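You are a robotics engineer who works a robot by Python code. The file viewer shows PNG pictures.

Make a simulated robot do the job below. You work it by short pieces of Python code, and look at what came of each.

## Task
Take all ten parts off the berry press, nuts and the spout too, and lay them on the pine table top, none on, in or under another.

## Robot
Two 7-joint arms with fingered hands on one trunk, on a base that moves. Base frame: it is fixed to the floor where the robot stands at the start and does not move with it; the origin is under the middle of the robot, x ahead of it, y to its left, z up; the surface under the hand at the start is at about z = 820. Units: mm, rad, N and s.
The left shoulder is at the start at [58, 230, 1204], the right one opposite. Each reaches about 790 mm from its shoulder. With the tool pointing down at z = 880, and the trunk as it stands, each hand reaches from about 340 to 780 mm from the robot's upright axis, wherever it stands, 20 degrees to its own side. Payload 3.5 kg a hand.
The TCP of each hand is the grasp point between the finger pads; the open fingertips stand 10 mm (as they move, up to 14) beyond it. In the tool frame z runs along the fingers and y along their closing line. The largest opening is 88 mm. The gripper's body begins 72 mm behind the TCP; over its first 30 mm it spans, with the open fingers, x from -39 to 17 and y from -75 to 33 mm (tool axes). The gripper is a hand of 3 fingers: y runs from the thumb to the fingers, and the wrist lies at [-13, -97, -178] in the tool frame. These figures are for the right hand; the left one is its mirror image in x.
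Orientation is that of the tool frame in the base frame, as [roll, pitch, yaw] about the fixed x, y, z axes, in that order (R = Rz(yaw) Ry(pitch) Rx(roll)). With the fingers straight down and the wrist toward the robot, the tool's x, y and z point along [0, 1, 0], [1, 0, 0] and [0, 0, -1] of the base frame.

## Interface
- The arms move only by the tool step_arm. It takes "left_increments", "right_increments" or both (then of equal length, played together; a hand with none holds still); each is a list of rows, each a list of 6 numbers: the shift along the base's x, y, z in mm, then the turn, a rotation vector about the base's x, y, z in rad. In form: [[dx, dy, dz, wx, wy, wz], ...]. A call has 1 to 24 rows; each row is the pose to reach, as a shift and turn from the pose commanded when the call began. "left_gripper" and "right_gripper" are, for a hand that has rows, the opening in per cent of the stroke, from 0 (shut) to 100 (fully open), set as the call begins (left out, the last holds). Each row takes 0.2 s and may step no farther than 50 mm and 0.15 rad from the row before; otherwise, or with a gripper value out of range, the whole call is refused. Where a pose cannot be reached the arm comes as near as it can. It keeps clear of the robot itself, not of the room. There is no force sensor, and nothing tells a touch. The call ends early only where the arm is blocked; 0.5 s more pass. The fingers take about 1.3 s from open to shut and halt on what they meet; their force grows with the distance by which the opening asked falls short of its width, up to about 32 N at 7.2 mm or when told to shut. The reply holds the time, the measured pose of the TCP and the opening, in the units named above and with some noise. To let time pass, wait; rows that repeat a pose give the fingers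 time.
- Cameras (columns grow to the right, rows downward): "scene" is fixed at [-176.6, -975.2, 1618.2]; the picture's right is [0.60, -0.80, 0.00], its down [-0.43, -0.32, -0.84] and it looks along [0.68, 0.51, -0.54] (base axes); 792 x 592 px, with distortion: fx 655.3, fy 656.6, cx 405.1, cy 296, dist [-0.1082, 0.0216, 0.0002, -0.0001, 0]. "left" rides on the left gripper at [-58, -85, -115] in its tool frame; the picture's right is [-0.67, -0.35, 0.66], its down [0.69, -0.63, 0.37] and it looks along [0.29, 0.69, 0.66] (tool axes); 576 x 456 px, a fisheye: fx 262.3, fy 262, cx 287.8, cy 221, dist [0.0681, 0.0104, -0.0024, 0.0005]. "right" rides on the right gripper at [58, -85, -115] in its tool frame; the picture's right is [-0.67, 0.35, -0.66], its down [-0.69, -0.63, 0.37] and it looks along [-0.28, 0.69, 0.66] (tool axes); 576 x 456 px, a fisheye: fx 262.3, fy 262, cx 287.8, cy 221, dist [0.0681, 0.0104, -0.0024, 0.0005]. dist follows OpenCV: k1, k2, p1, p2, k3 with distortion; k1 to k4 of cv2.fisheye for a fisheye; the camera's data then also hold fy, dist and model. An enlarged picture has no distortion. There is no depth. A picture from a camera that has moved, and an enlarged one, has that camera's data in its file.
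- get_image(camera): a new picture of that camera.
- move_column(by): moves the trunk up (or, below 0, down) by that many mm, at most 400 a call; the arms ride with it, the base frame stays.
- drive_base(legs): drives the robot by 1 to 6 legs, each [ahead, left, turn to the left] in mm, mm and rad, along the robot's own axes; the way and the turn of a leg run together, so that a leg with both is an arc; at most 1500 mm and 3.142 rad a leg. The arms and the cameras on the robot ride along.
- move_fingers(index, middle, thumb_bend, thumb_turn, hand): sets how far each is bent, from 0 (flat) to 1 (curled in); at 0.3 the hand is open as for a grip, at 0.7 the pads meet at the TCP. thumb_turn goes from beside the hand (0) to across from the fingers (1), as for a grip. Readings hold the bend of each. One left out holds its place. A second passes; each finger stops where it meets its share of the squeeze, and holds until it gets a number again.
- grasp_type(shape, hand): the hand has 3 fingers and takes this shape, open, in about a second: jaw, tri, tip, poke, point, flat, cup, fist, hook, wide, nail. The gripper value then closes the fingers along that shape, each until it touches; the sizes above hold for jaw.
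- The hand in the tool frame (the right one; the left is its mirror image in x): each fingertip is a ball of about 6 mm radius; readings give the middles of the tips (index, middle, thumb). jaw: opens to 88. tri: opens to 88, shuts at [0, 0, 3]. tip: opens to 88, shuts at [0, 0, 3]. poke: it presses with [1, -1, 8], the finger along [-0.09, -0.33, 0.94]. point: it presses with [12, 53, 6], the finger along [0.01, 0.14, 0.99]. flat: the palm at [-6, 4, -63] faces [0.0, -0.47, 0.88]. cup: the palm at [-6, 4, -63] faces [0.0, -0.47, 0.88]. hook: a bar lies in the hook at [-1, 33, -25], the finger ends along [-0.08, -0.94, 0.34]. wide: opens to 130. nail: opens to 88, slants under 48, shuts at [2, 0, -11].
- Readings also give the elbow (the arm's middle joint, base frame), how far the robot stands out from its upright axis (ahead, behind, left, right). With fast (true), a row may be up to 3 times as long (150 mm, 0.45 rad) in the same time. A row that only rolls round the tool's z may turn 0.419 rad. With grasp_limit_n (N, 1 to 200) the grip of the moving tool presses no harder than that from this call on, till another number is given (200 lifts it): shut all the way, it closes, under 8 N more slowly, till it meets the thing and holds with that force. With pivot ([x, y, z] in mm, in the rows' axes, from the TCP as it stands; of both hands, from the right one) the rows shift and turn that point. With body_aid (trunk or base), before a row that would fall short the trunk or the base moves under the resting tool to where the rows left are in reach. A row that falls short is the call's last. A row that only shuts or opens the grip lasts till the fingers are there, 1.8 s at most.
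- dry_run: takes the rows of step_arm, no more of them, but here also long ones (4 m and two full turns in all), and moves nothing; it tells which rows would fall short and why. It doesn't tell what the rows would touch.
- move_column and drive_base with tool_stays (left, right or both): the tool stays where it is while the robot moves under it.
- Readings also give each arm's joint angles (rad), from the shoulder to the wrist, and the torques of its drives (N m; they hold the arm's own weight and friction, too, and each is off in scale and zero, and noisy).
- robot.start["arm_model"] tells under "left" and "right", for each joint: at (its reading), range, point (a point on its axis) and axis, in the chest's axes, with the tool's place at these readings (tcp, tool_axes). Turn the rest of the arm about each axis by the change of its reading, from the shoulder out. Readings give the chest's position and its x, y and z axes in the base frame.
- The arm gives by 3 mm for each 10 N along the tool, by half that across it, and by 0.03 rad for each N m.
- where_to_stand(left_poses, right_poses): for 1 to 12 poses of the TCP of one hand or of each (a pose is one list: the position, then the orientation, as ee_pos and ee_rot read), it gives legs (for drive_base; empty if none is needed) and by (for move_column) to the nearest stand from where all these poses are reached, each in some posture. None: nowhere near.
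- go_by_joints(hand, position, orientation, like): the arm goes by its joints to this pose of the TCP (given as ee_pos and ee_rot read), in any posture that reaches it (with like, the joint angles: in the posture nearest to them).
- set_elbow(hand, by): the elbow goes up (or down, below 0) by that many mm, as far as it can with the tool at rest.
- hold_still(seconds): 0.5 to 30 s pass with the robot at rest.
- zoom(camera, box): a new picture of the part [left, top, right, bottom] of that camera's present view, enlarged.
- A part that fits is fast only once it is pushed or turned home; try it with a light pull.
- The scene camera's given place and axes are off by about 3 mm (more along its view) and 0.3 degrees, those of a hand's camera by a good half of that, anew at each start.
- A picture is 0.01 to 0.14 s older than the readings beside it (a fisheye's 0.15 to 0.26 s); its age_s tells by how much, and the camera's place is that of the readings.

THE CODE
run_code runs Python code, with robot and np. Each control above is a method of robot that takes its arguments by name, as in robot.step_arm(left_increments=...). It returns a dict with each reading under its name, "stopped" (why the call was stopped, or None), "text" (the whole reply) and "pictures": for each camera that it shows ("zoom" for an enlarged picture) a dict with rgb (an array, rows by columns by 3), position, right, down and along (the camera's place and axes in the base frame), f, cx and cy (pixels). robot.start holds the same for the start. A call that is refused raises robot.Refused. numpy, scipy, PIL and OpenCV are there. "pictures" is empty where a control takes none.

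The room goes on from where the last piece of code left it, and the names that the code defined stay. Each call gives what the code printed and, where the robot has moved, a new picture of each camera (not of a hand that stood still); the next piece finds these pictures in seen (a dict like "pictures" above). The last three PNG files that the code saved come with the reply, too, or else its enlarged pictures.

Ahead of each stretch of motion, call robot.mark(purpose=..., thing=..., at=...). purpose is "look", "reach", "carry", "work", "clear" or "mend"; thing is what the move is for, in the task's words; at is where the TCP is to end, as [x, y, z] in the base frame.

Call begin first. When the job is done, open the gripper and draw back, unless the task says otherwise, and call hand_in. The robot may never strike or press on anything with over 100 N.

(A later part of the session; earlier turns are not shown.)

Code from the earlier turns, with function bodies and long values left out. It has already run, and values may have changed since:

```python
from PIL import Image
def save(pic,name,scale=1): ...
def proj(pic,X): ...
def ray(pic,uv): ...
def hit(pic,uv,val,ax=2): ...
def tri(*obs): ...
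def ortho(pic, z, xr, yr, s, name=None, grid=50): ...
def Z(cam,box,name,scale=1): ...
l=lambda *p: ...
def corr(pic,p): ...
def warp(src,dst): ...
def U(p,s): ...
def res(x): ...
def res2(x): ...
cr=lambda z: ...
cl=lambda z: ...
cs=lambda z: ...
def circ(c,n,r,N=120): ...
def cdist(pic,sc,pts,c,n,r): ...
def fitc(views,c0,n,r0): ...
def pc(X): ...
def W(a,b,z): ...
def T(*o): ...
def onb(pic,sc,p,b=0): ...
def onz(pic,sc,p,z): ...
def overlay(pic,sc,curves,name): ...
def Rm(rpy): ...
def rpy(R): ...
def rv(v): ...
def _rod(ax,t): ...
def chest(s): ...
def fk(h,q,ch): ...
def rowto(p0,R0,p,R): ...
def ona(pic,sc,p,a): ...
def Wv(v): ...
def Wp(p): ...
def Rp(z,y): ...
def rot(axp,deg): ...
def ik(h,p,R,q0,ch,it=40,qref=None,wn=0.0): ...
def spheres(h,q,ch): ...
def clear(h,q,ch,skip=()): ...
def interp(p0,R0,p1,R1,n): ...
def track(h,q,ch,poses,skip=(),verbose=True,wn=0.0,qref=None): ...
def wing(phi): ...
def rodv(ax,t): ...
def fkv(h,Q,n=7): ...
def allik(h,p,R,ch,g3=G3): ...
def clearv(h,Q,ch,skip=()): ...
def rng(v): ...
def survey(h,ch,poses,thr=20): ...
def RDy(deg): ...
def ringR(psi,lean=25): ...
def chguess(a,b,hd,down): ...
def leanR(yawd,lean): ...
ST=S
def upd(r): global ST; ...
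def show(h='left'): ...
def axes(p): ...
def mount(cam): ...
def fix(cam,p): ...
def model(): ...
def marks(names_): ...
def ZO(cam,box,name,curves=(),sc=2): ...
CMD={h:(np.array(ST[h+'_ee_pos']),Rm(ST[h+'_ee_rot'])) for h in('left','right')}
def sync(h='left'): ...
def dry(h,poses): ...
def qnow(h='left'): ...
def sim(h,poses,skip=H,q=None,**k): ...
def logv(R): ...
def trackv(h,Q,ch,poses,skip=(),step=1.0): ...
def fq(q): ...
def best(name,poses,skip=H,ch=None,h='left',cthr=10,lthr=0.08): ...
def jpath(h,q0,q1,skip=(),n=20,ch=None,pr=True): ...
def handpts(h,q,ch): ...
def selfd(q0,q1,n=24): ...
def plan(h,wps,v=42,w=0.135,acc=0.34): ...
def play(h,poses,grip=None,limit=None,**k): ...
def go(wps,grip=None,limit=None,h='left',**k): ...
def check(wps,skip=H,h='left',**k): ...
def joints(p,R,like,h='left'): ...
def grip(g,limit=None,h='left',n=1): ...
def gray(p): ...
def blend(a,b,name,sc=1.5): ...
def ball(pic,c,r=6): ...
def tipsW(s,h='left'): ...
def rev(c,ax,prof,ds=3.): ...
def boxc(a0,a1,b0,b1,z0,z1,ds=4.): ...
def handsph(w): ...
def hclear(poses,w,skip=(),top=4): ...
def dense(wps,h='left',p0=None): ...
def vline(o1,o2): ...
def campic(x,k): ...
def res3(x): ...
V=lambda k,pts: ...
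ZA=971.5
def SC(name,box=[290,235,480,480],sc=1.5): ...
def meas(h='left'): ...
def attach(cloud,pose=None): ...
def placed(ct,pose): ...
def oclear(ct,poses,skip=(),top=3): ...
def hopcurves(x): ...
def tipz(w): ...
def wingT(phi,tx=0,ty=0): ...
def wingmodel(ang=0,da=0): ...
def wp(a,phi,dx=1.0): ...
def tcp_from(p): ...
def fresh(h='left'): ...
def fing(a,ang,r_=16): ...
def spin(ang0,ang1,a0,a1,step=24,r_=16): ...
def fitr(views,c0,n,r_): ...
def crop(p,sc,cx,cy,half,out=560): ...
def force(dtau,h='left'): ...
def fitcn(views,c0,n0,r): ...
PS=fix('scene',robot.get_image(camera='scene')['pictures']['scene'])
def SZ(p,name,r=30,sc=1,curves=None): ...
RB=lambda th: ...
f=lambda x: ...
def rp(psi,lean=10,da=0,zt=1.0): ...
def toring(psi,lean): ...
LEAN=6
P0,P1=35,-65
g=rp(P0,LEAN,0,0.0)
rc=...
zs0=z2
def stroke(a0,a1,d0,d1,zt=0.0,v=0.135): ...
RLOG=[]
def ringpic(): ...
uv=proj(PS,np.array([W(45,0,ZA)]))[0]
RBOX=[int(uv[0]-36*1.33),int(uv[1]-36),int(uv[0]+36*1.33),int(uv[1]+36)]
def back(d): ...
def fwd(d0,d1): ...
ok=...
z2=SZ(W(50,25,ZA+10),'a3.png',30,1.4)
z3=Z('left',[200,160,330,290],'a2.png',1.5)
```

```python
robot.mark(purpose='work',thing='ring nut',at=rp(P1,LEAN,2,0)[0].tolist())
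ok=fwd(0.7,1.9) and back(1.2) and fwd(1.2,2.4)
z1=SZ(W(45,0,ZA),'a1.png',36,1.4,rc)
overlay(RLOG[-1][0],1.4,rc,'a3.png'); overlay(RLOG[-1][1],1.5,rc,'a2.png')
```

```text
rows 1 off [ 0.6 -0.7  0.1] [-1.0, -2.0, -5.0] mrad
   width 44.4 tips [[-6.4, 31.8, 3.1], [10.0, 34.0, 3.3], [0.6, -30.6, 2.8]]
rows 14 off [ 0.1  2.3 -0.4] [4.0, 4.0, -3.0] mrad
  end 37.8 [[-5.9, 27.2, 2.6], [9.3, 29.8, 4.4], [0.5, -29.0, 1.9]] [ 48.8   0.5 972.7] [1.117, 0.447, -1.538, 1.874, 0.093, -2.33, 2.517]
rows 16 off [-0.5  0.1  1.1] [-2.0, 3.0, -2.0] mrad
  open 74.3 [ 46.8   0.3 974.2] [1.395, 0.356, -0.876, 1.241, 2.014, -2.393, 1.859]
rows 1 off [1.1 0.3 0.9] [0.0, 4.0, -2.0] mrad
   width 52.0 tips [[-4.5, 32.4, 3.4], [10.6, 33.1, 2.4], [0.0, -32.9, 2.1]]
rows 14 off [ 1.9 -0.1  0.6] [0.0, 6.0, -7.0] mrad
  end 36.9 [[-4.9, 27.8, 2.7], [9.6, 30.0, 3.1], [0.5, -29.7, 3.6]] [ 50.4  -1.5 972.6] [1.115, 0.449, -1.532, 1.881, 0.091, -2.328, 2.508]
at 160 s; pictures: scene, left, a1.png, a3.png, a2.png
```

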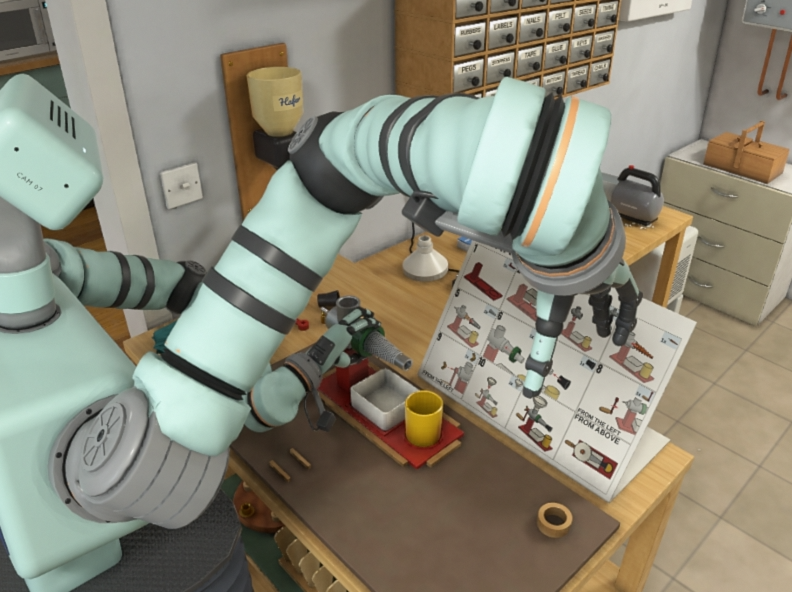

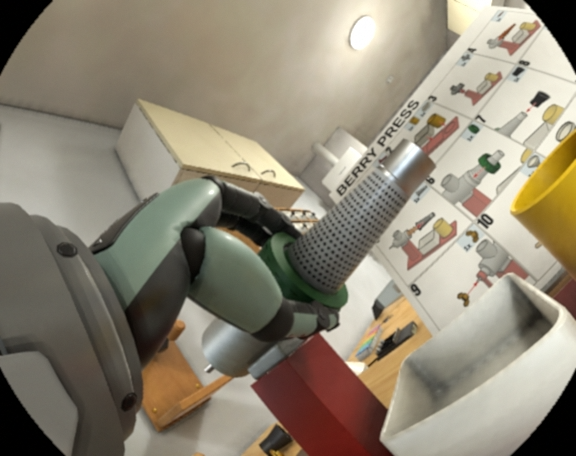

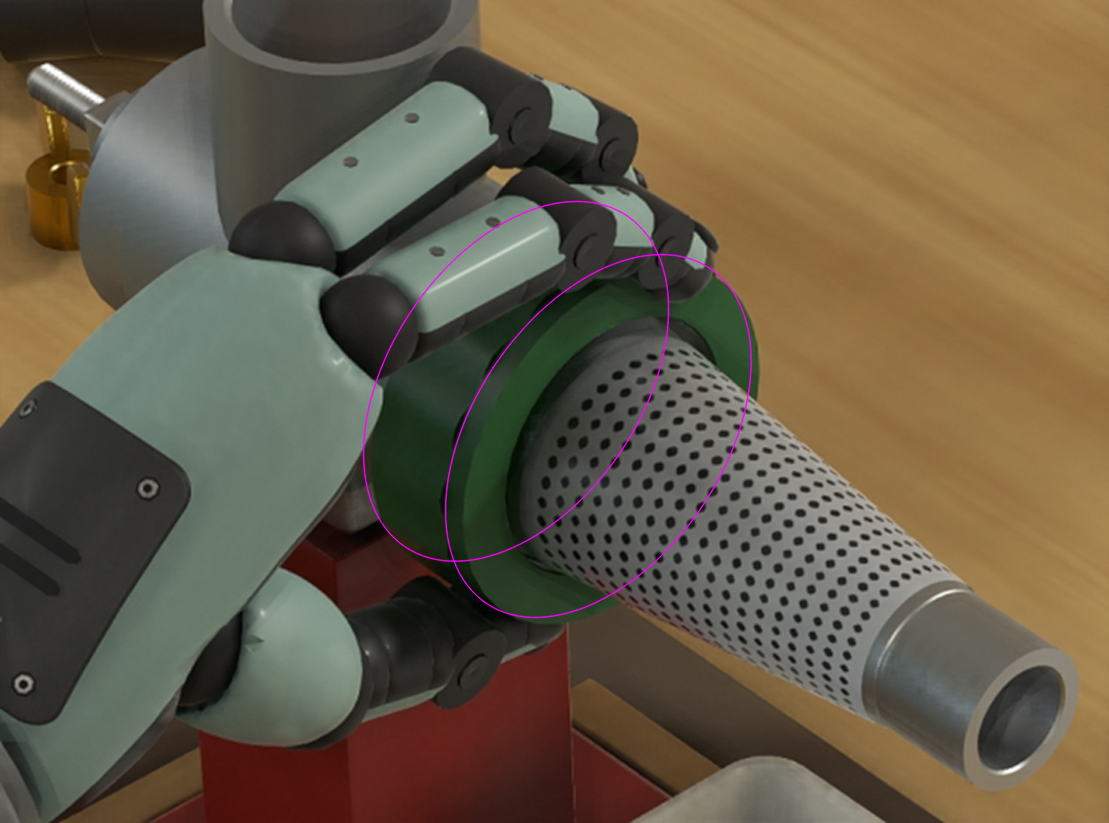

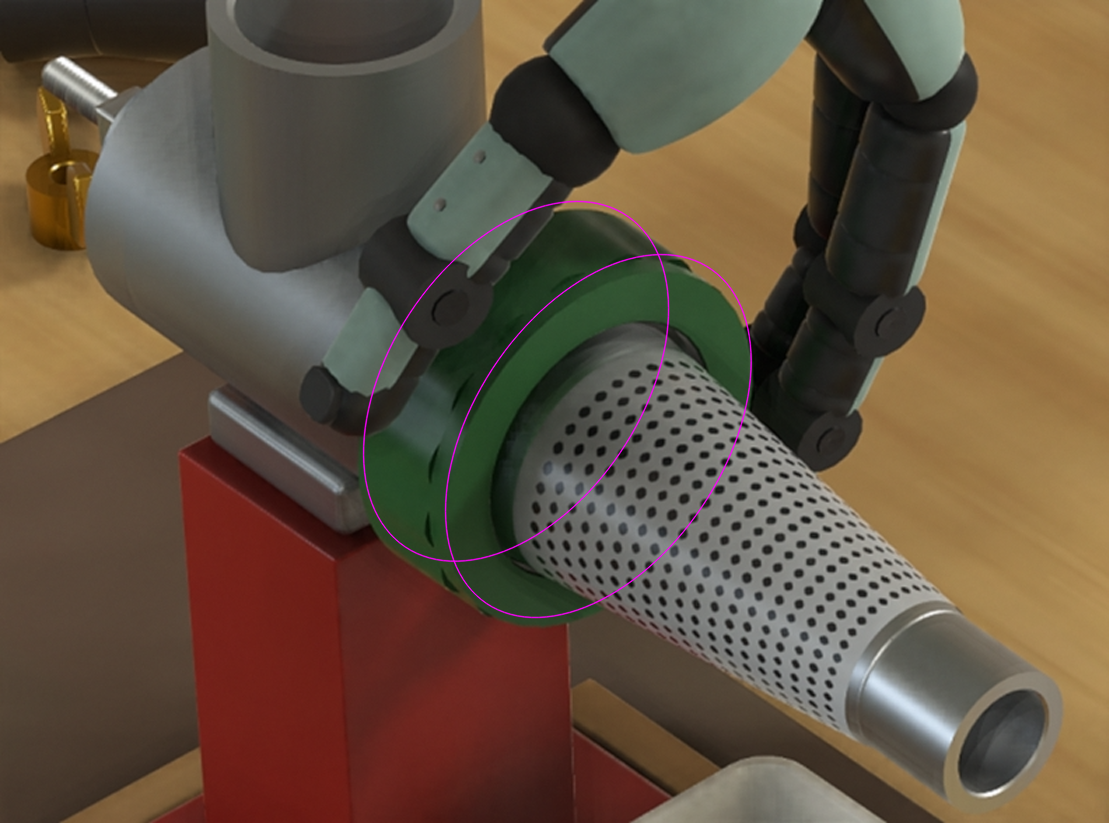

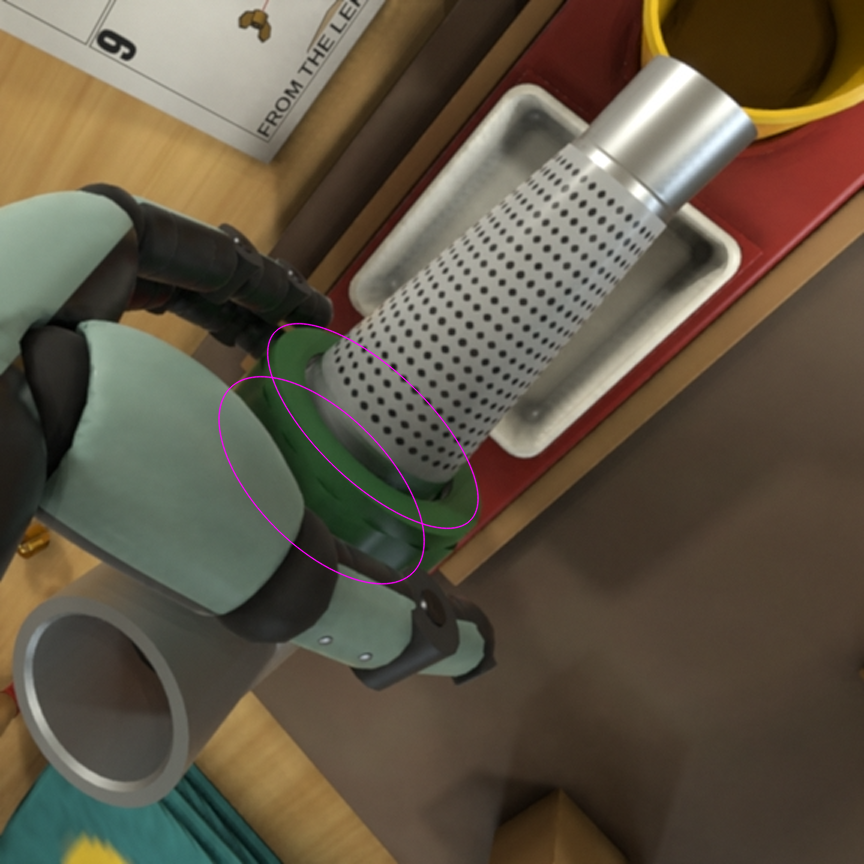

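```python
show(); tw=tipsW(ST); print([pc(t) for t in tw])
cv=[ball(t,6) if ball.__code__.co_argcount==2 else None for t in tw] if False else []
z3=fix('left',Z('left',[240,190,380,360],'a2.png',1.6)); z2=SZ(W(48,0,ZA+10),'a3.png',22,1.4)
```

```text
t 159.8 left tcp [ 50.8   0.4 972. ] z [-0.1, 0.902, -0.419] y [0.008, 0.422, 0.906] w 36.9
   q [1.115, 0.449, -1.532, 1.881, 0.091, -2.328, 2.508] elbow [-226.4 -185.4 1028.2] tips [[-4.9, 27.8, 2.7], [9.6, 30.0, 3.1], [0.5, -29.7, 3.6]] tau [11.91, 2.1, 5.93, 1.38, -0.57, -0.76, 0.04]
[array([ 55.6,  15. , 995.8]), array([ 41.2,  15. , 998.4]), array([ 49.7,  -9. , 943.6])]
at 160 s; pictures: a2.png, a3.png
```

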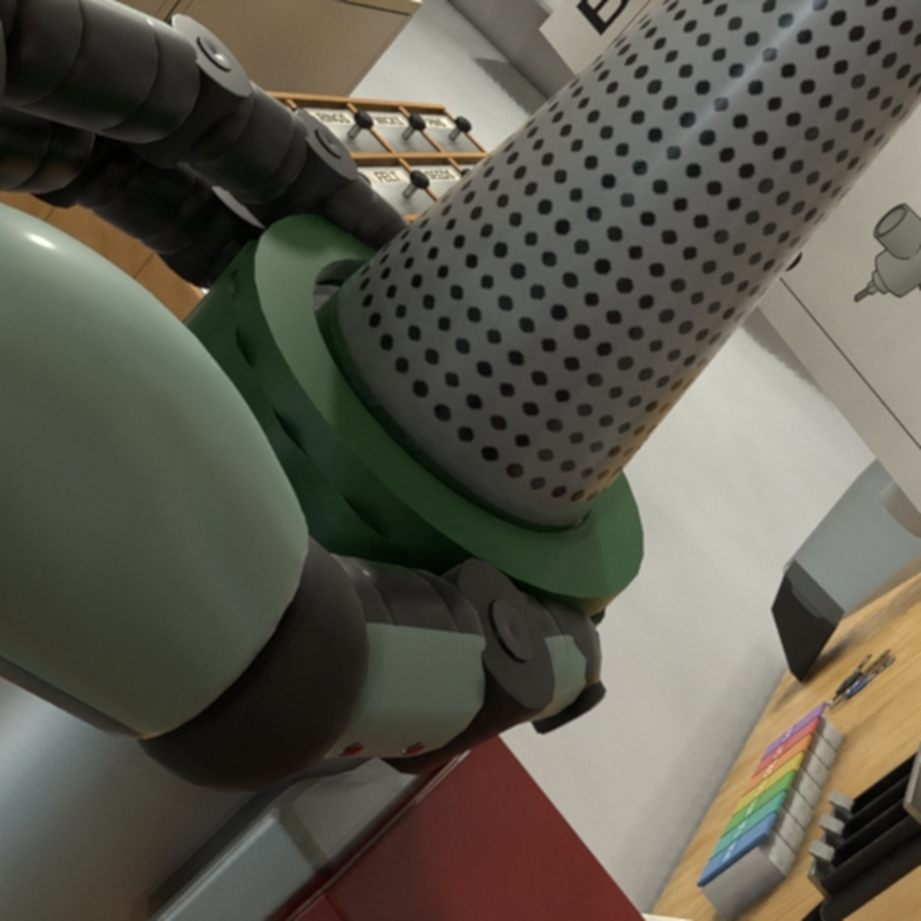

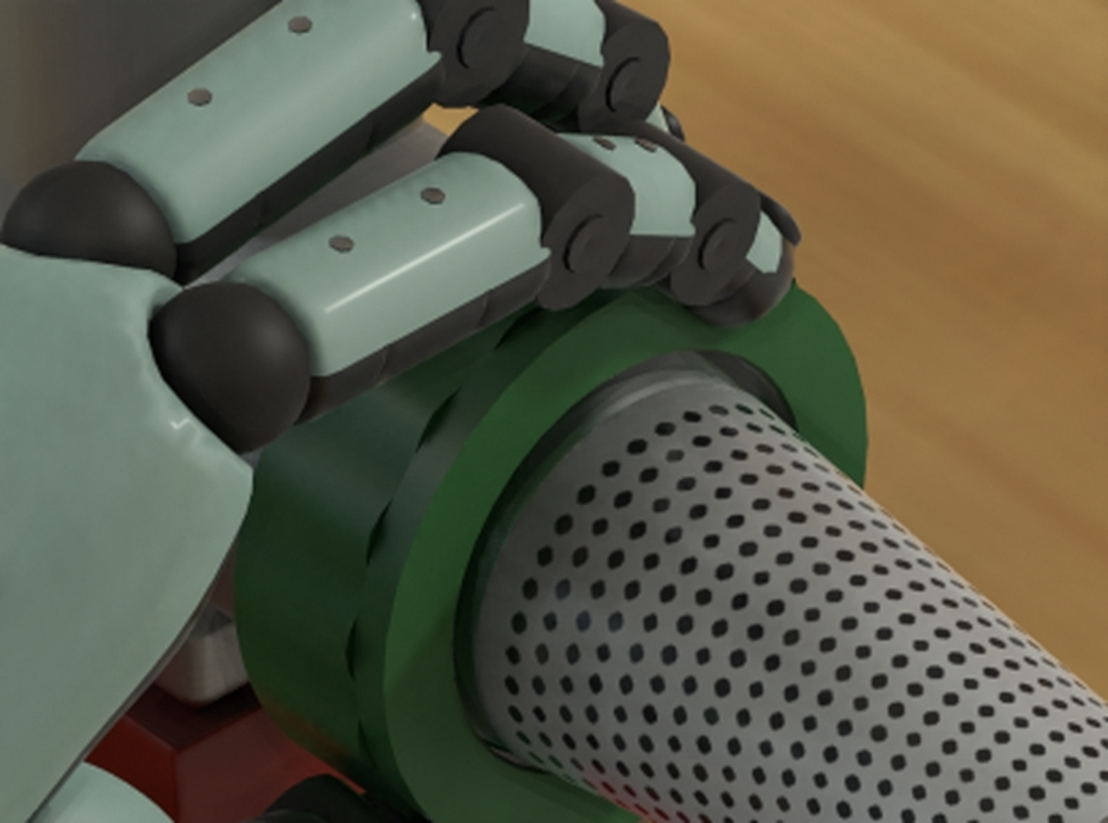

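```python
ELOG=[ringpic()]
ok=back(0.3) and fwd(0.3,1.6); ELOG.append(ringpic())
ok=ok and back(0.9) and fwd(0.9,2.4); ELOG.append(ringpic())
def strip(pics,name,box=(290,200,560,460),sc=1.8):
    ims=[Image.fromarray(np.asarray(z['rgb']).astype(np.uint8)).crop(box) for z in pics]; w,h=ims[0].size
    im=Image.new('RGB',(w*len(ims),h)); [im.paste(x,(i*w,0)) for i,x in enumerate(ims)]; im.resize((int(im.width*sc),int(h*sc)),Image.LANCZOS).save(name)
strip(ELOG,'a1.png'); strip([zs0]+[x[0] for x in RLOG],'a2.png',(310,220,480,440),1.9)
z3=fix('left',Z('left',[240,190,380,360],'a3.png',1.4))
```

```text
rows 16 off [-0.2  0.6  1.6] [-3.0, 1.0, -5.0] mrad
  open 71.9 [ 47.9   0.8 973.3] [1.393, 0.356, -0.867, 1.244, 2.018, -2.4, 1.866]
rows 1 off [ 0.1  0.1 -0.3] [0.0, 3.0, -1.0] mrad
   width 44.1 tips [[-4.9, 33.4, 3.3], [9.5, 33.0, 2.6], [0.3, -30.0, 3.1]]
rows 14 off [-0.8  1.5  0.3] [-5.0, -4.0, -0.0] mrad
  end 40.4 [[-4.7, 31.3, 2.7], [10.5, 28.2, 2.9], [0.8, -29.8, 1.4]] [ 46.9  -0.5 972.7] [1.105, 0.449, -1.522, 1.88, 0.087, -2.325, 2.508]
rows 16 off [-0.1  0.1  0.7] [3.0, 3.0, -1.0] mrad
  open 73.1 [ 47.2   0.7 972.3] [1.379, 0.34, -0.841, 1.244, 2.005, -2.431, 1.878]
rows 1 off [-1.1 -0.1  0.9] [3.0, 4.0, -1.0] mrad
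   width 44.4 tips [[-4.5, 31.7, 3.3], [9.7, 29.0, 2.6], [0.1, -32.1, 2.7]]
rows 14 off [ 0.1 -0.7  1.2] [-2.0, 1.0, -0.0] mrad
  end 35.5 [[-3.7, 28.5, 3.3], [11.3, 26.0, 3.6], [-0.2, -30.4, 2.6]] [ 49.   -0.6 974.1] [1.096, 0.443, -1.511, 1.878, 0.065, -2.309, 2.484]
at 179 s; pictures: scene, a1.png, a2.png, a3.png
```

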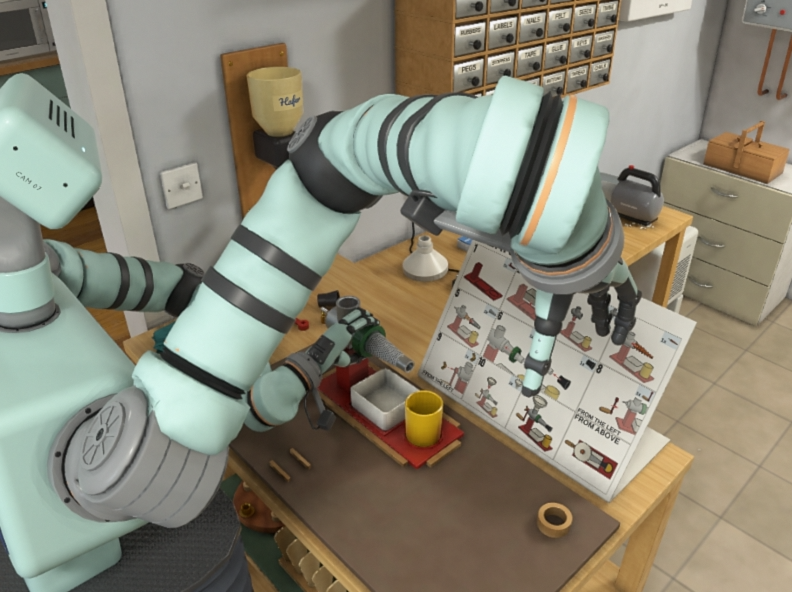

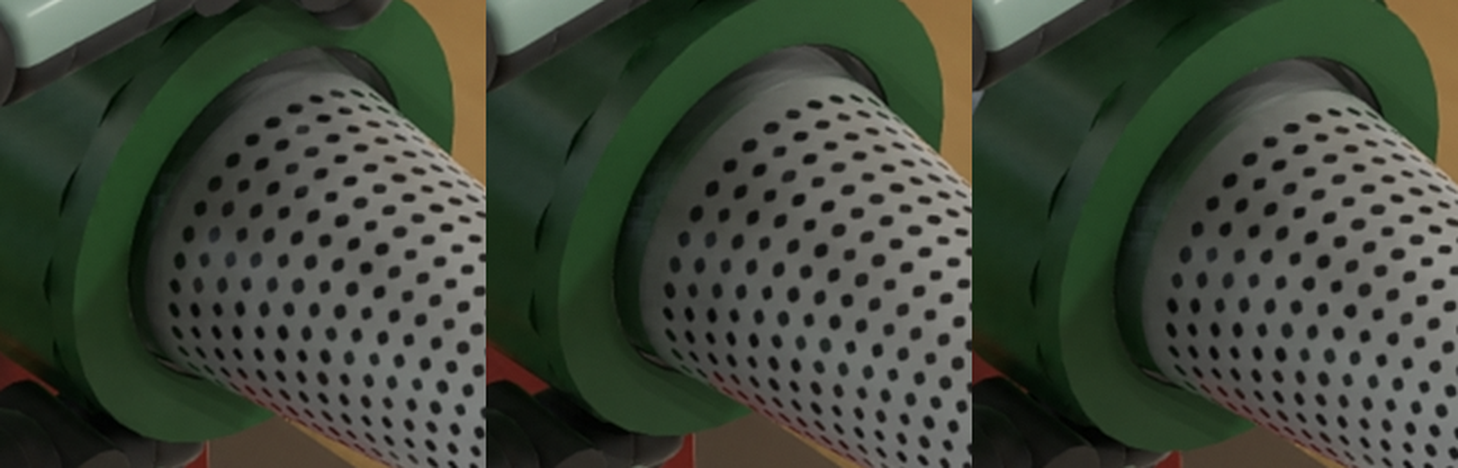

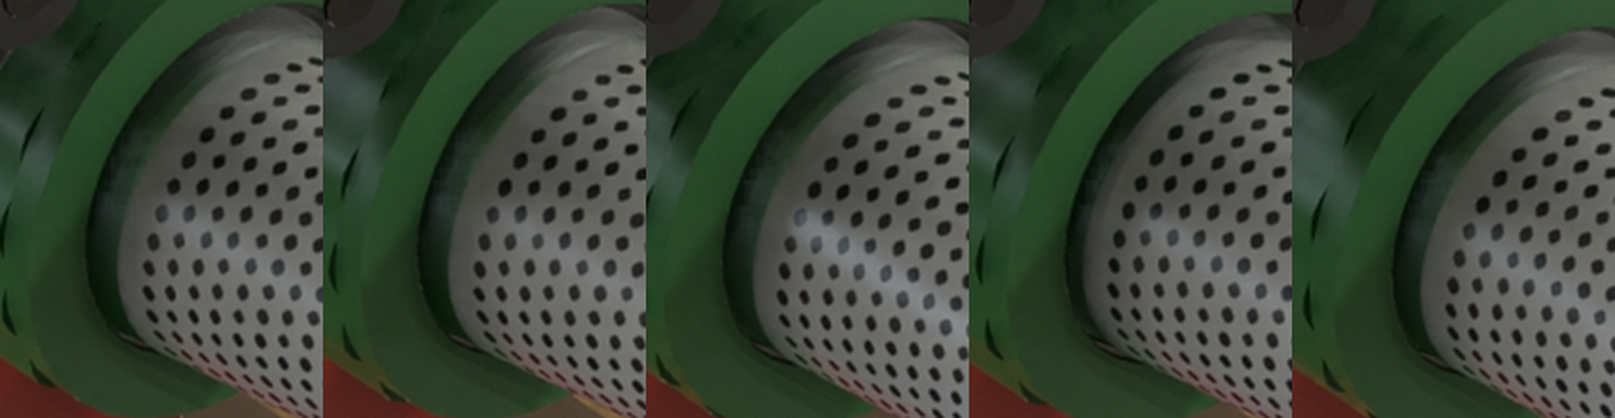

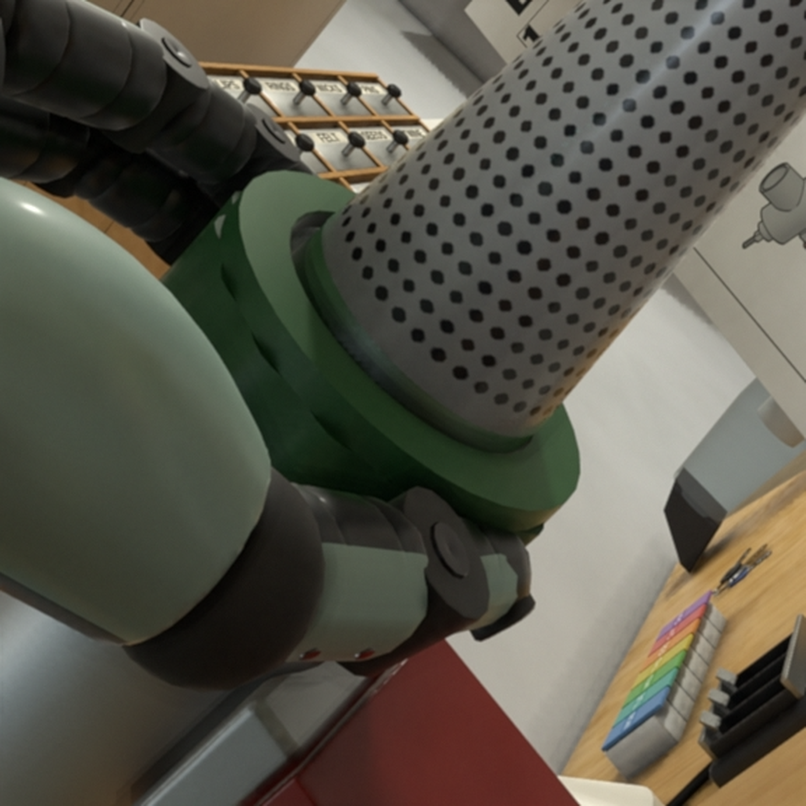

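```python
tau0=np.array(ST['left_joint torques']); zb=ringpic()
go([rp(P1,LEAN,5.0,0)+(0.05,)]); show(); print(pc(fresh()[0]),force(np.array(ST['left_joint torques'])-tau0)[0])
za=ringpic(); blend(zb,za,'a1.png') if False else None
strip([zb,za],'a1.png',(0,20,792,588),0.95)
z3=fix('left',Z('left',[240,190,380,360],'a3.png',1.4))
```

```text
rows 2 off [-1.5 -0.3  0.3] [-2.0, -1.0, 2.0] mrad
t 179.7 left tcp [ 50.    0.1 971.7] z [-0.106, 0.9, -0.422] y [-0.002, 0.424, 0.906] w 35.5
   q [1.096, 0.436, -1.508, 1.871, 0.066, -2.309, 2.482] elbow [-221.3 -185.4 1022.7] tips [[-2.7, 28.1, 2.6], [11.7, 24.4, 3.2], [2.3, -30.0, 2.1]] tau [13.49, -1.06, 6.96, 1.58, -1.45, -0.69, 0.15]
[ 50.4  -0.8 973.5] [-1.7 -1.4 -1. ]
at 180 s; pictures: scene, a1.png, a3.png
```

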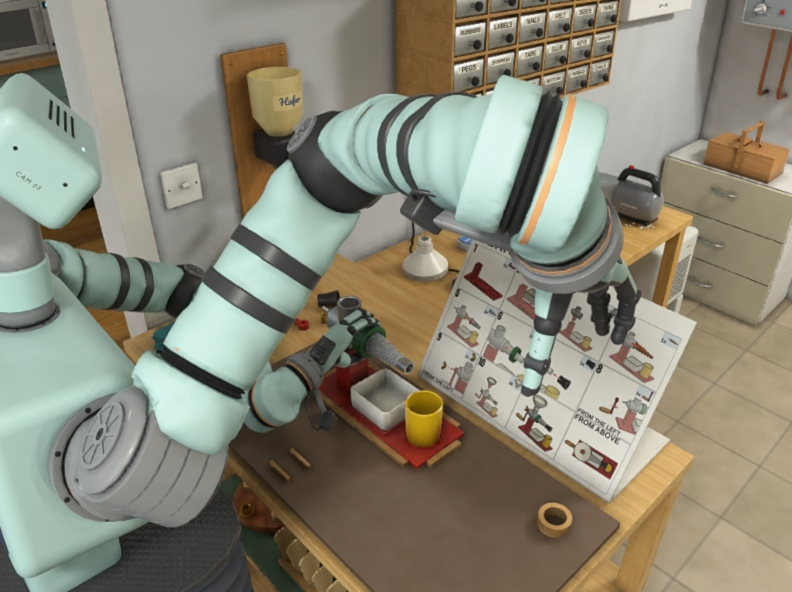

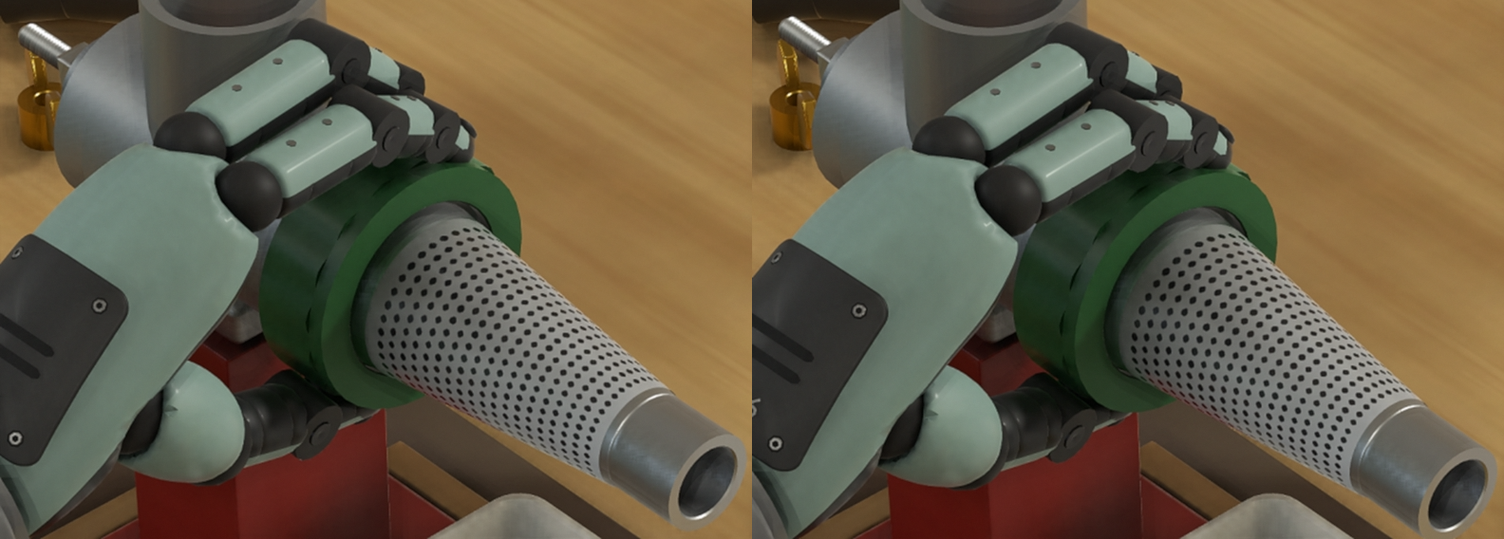

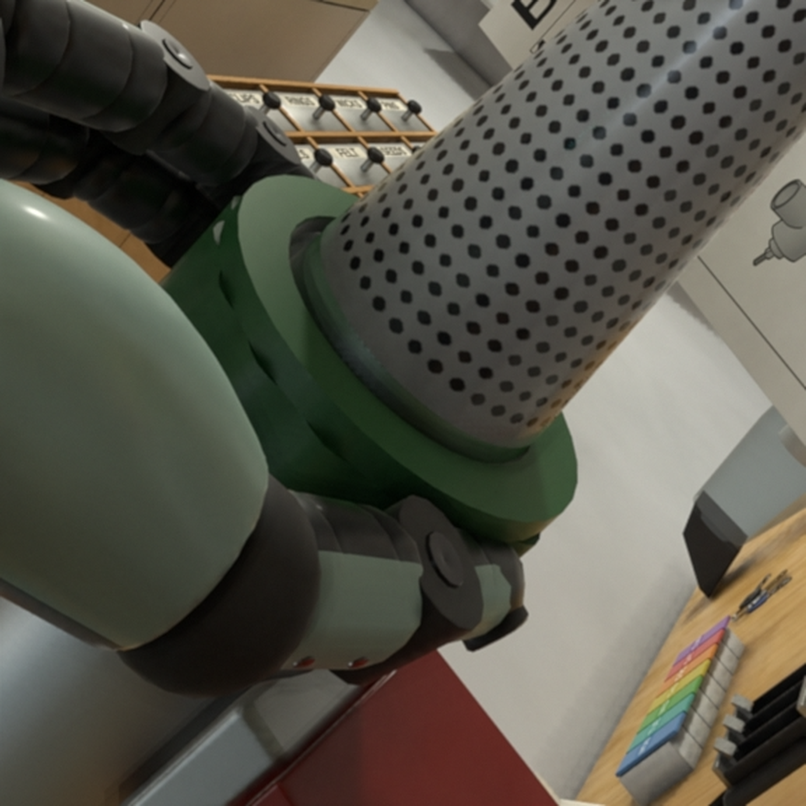

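```python
def fwd2(d0,pull=2.2):
    grip(0); tot=np.radians(P0-P1); n=14; s_=np.r_[0.45,np.ones(n-2),0.55]; u=np.cumsum(s_)/s_.sum()
    ok=play('left',[rp(P0+(P1-P0)*t,LEAN,d0+0.55*t+pull*max(0,(t-0.6)/0.4),0) for t in u]); print('  end',ST['left_grip_width'],ST['left_fingertips'],pc(fresh()[0]),ST['left_joint angles'],ST['left_joint torques']); ELOG.append(ringpic()); return ok
ELOG.append(za)
ps_=[rp(P1,LEAN,4.0,0)]*2+stroke(P1,P0,3.5,2.4,v=0.145)
play('left',ps_,grip=84); RLOG.append((ringpic(),None,fresh()))
fwd2(2.4)
strip(ELOG[-2:],'a1.png',(0,20,792,588),0.95); overlay(RLOG[-1][0],1.4,rc,'a2.png')
z3=fix('left',Z('left',[240,190,380,360],'a3.png',1.4))
```

```text
rows 16 off [ 0.8 -0.8  0.7] [-2.0, -3.0, 0.0] mrad
rows 1 off [ 0.9 -0.7  0.4] [1.0, -1.0, 1.0] mrad
   width 46.5 tips [[-5.0, 33.8, 3.5], [9.2, 34.2, 3.3], [0.5, -30.8, 2.5]]
rows 14 off [-1.2  1.  -0.3] [-4.0, -1.0, -0.0] mrad
  end 43.4 [[-4.9, 32.1, 3.9], [8.8, 32.1, 3.3], [-0.3, -32.0, 2.9]] [ 50.8  -0.3 973.5] [1.091, 0.435, -1.504, 1.869, 0.054, -2.299, 2.47] [14.56, -1.63, 7.28, 2.11, -1.95, -0.85, 0.22]
at 188 s; pictures: scene, left, a1.png, a2.png, a3.png
```

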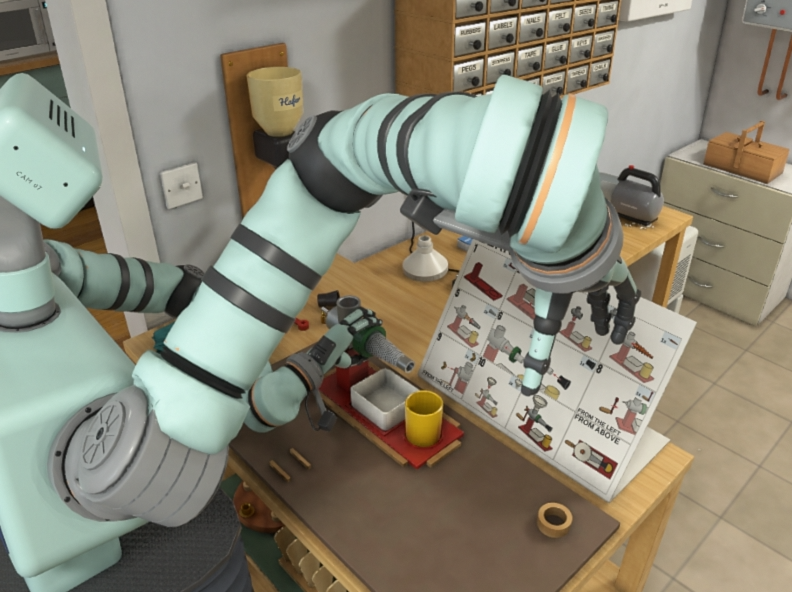

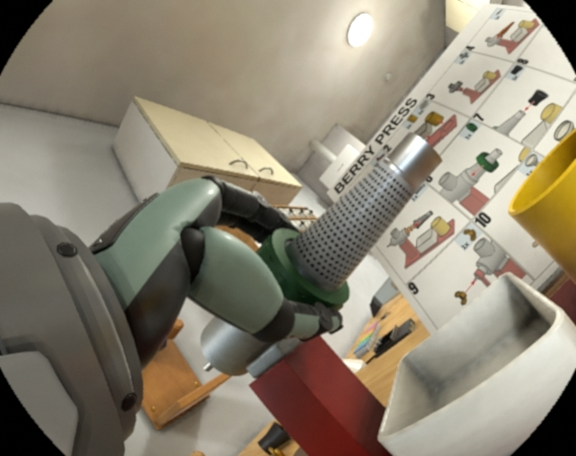

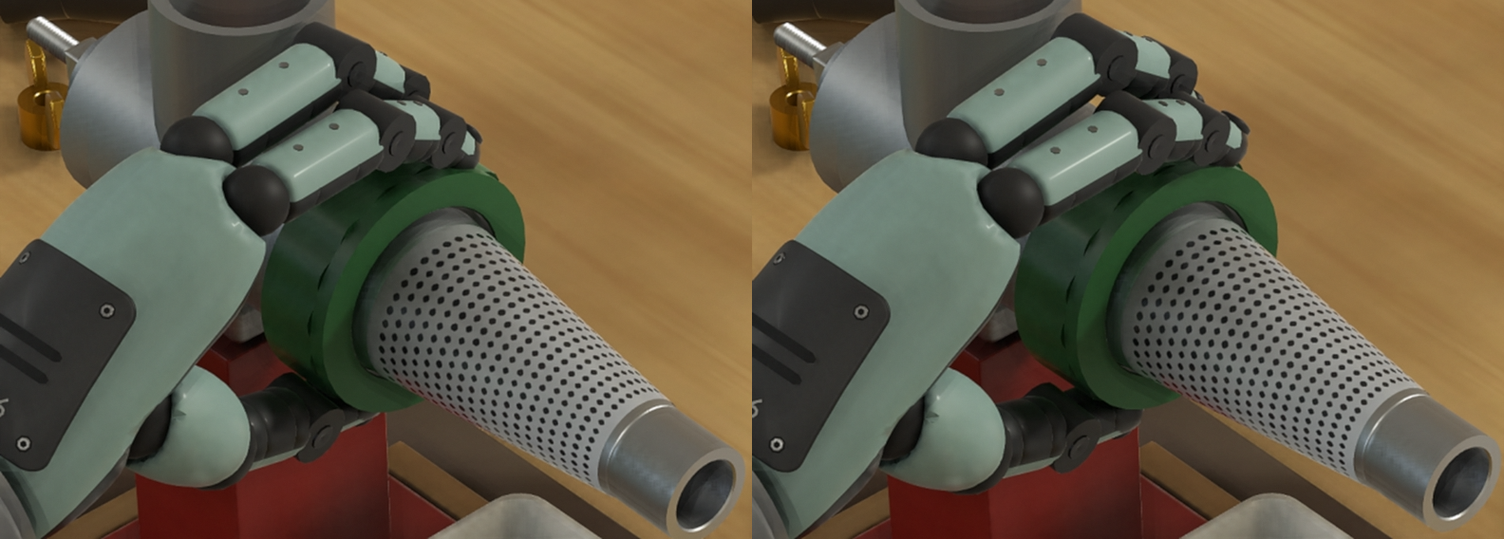

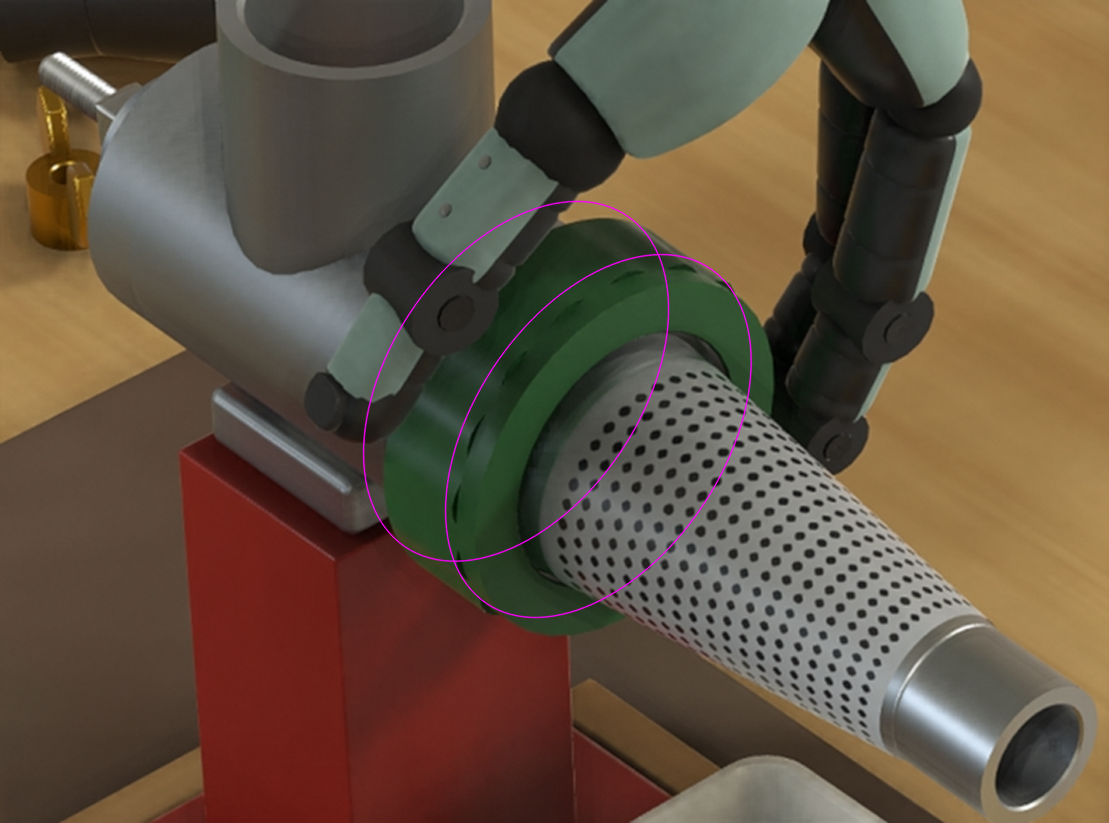

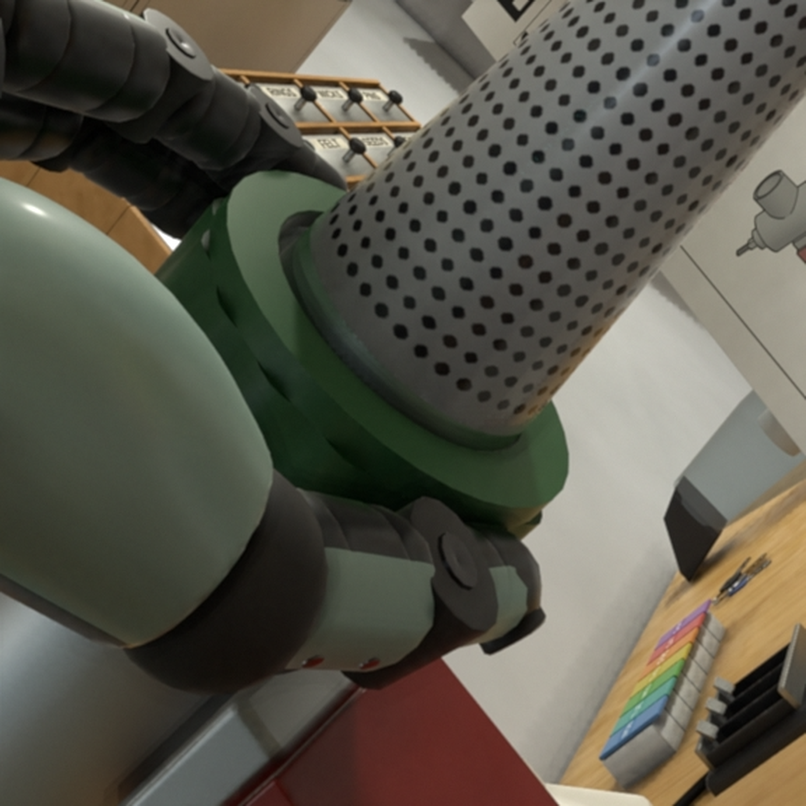

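```python
def cyc(d_prev,d0):
    play('left',[rp(P1,LEAN,d_prev+1.8,0)]*2+stroke(P1,P0,d_prev+1.2,d0,v=0.145),grip=84); RLOG.append((ringpic(),None,fresh()))
    fwd2(d0); strip(ELOG[-2:],'a1.png',(0,20,792,588),0.95); overlay(RLOG[-1][0],1.0,rc,'a2.png')
cyc(2.4,3.0)
```

```text
rows 16 off [-0.8 -0.3  0.2] [-5.0, 2.0, 0.0] mrad
rows 1 off [ 0.4 -0.7  0.9] [-2.0, 1.0, 3.0] mrad
   width 43.3 tips [[-5.0, 32.9, 3.0], [9.7, 30.0, 2.8], [0.2, -29.9, 3.1]]
rows 14 off [-0.8  0.6 -0.6] [-1.0, -7.0, 6.0] mrad
  end 35.7 [[-4.5, 28.4, 3.0], [10.2, 26.4, 4.7], [0.9, -27.7, 1.9]] [ 50.3   0.6 972. ] [1.089, 0.431, -1.504, 1.864, 0.061, -2.313, 2.487] [13.55, -1.63, 6.29, 2.84, -1.87, -1.06, 0.07]
at 197 s; pictures: scene, left, a1.png, a2.png
```

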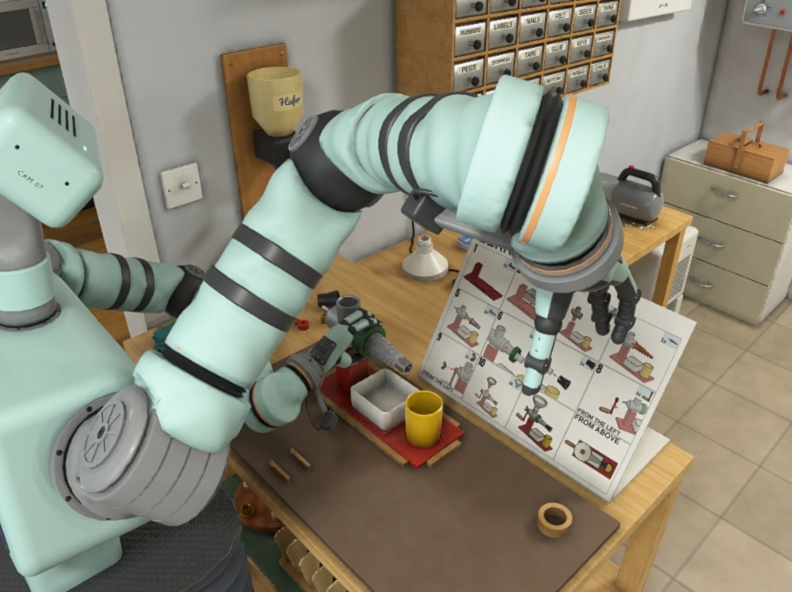

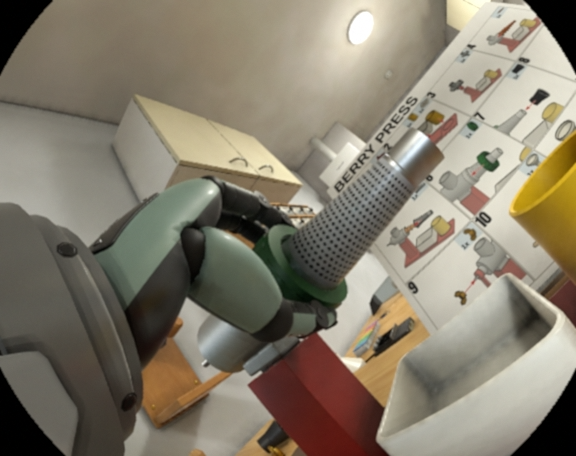

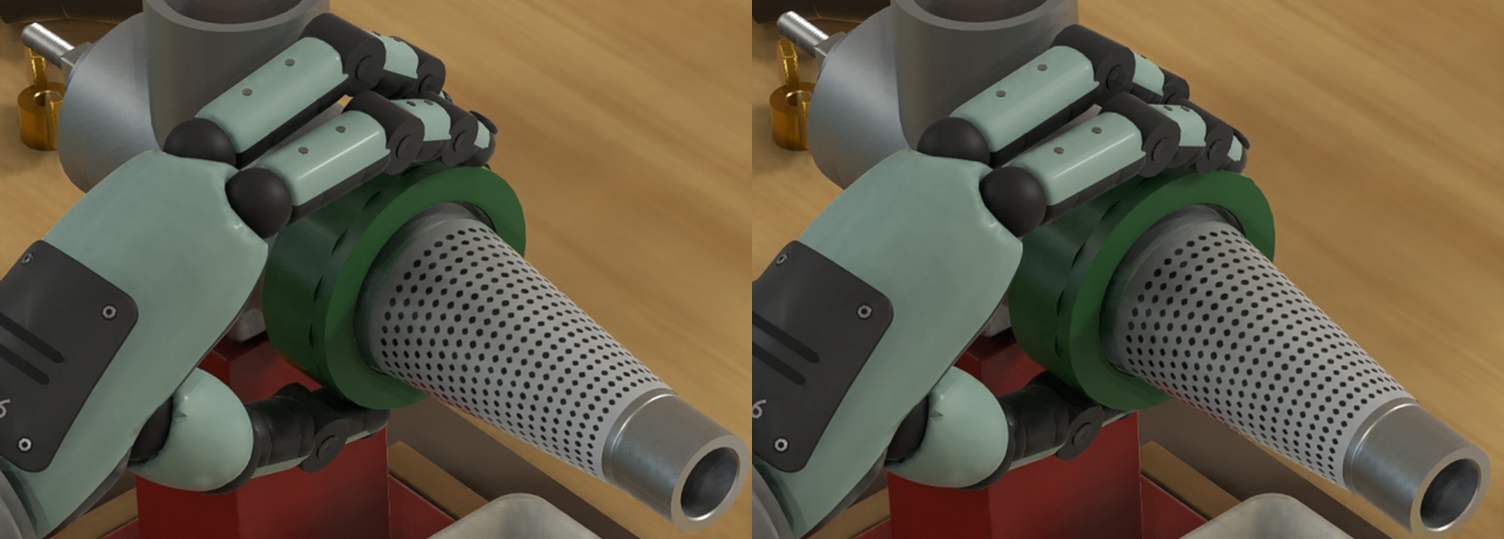

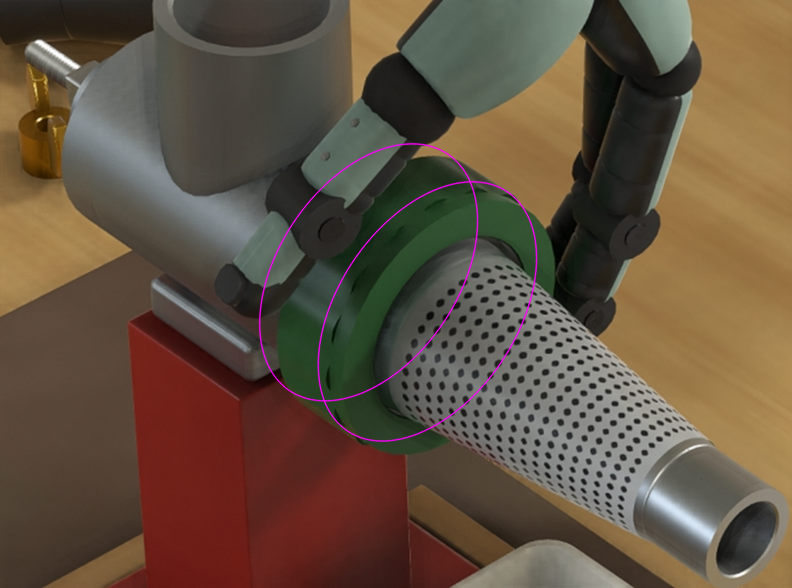

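```python
cyc(3.0,3.7)
```

```text
rows 16 off [-0.3 -1.3  1.7] [-2.0, 1.0, -2.0] mrad
rows 1 off [-0.7  0.  -0.5] [1.0, 1.0, -0.0] mrad
   width 42.7 tips [[-6.1, 32.5, 2.5], [9.2, 29.4, 2.8], [-0.2, -30.8, 2.8]]
rows 14 off [-0.2  0.1 -0.3] [-0.0, 2.0, 2.0] mrad
  end 39.7 [[-5.2, 31.8, 2.8], [9.9, 27.5, 3.2], [0.8, -31.2, 3.3]] [ 51.4  -2.2 972.1] [1.084, 0.429, -1.499, 1.866, 0.042, -2.297, 2.461] [14.54, -0.9, 6.89, 1.96, -1.94, -0.99, 0.23]
at 207 s; pictures: scene, left, a1.png, a2.png
```

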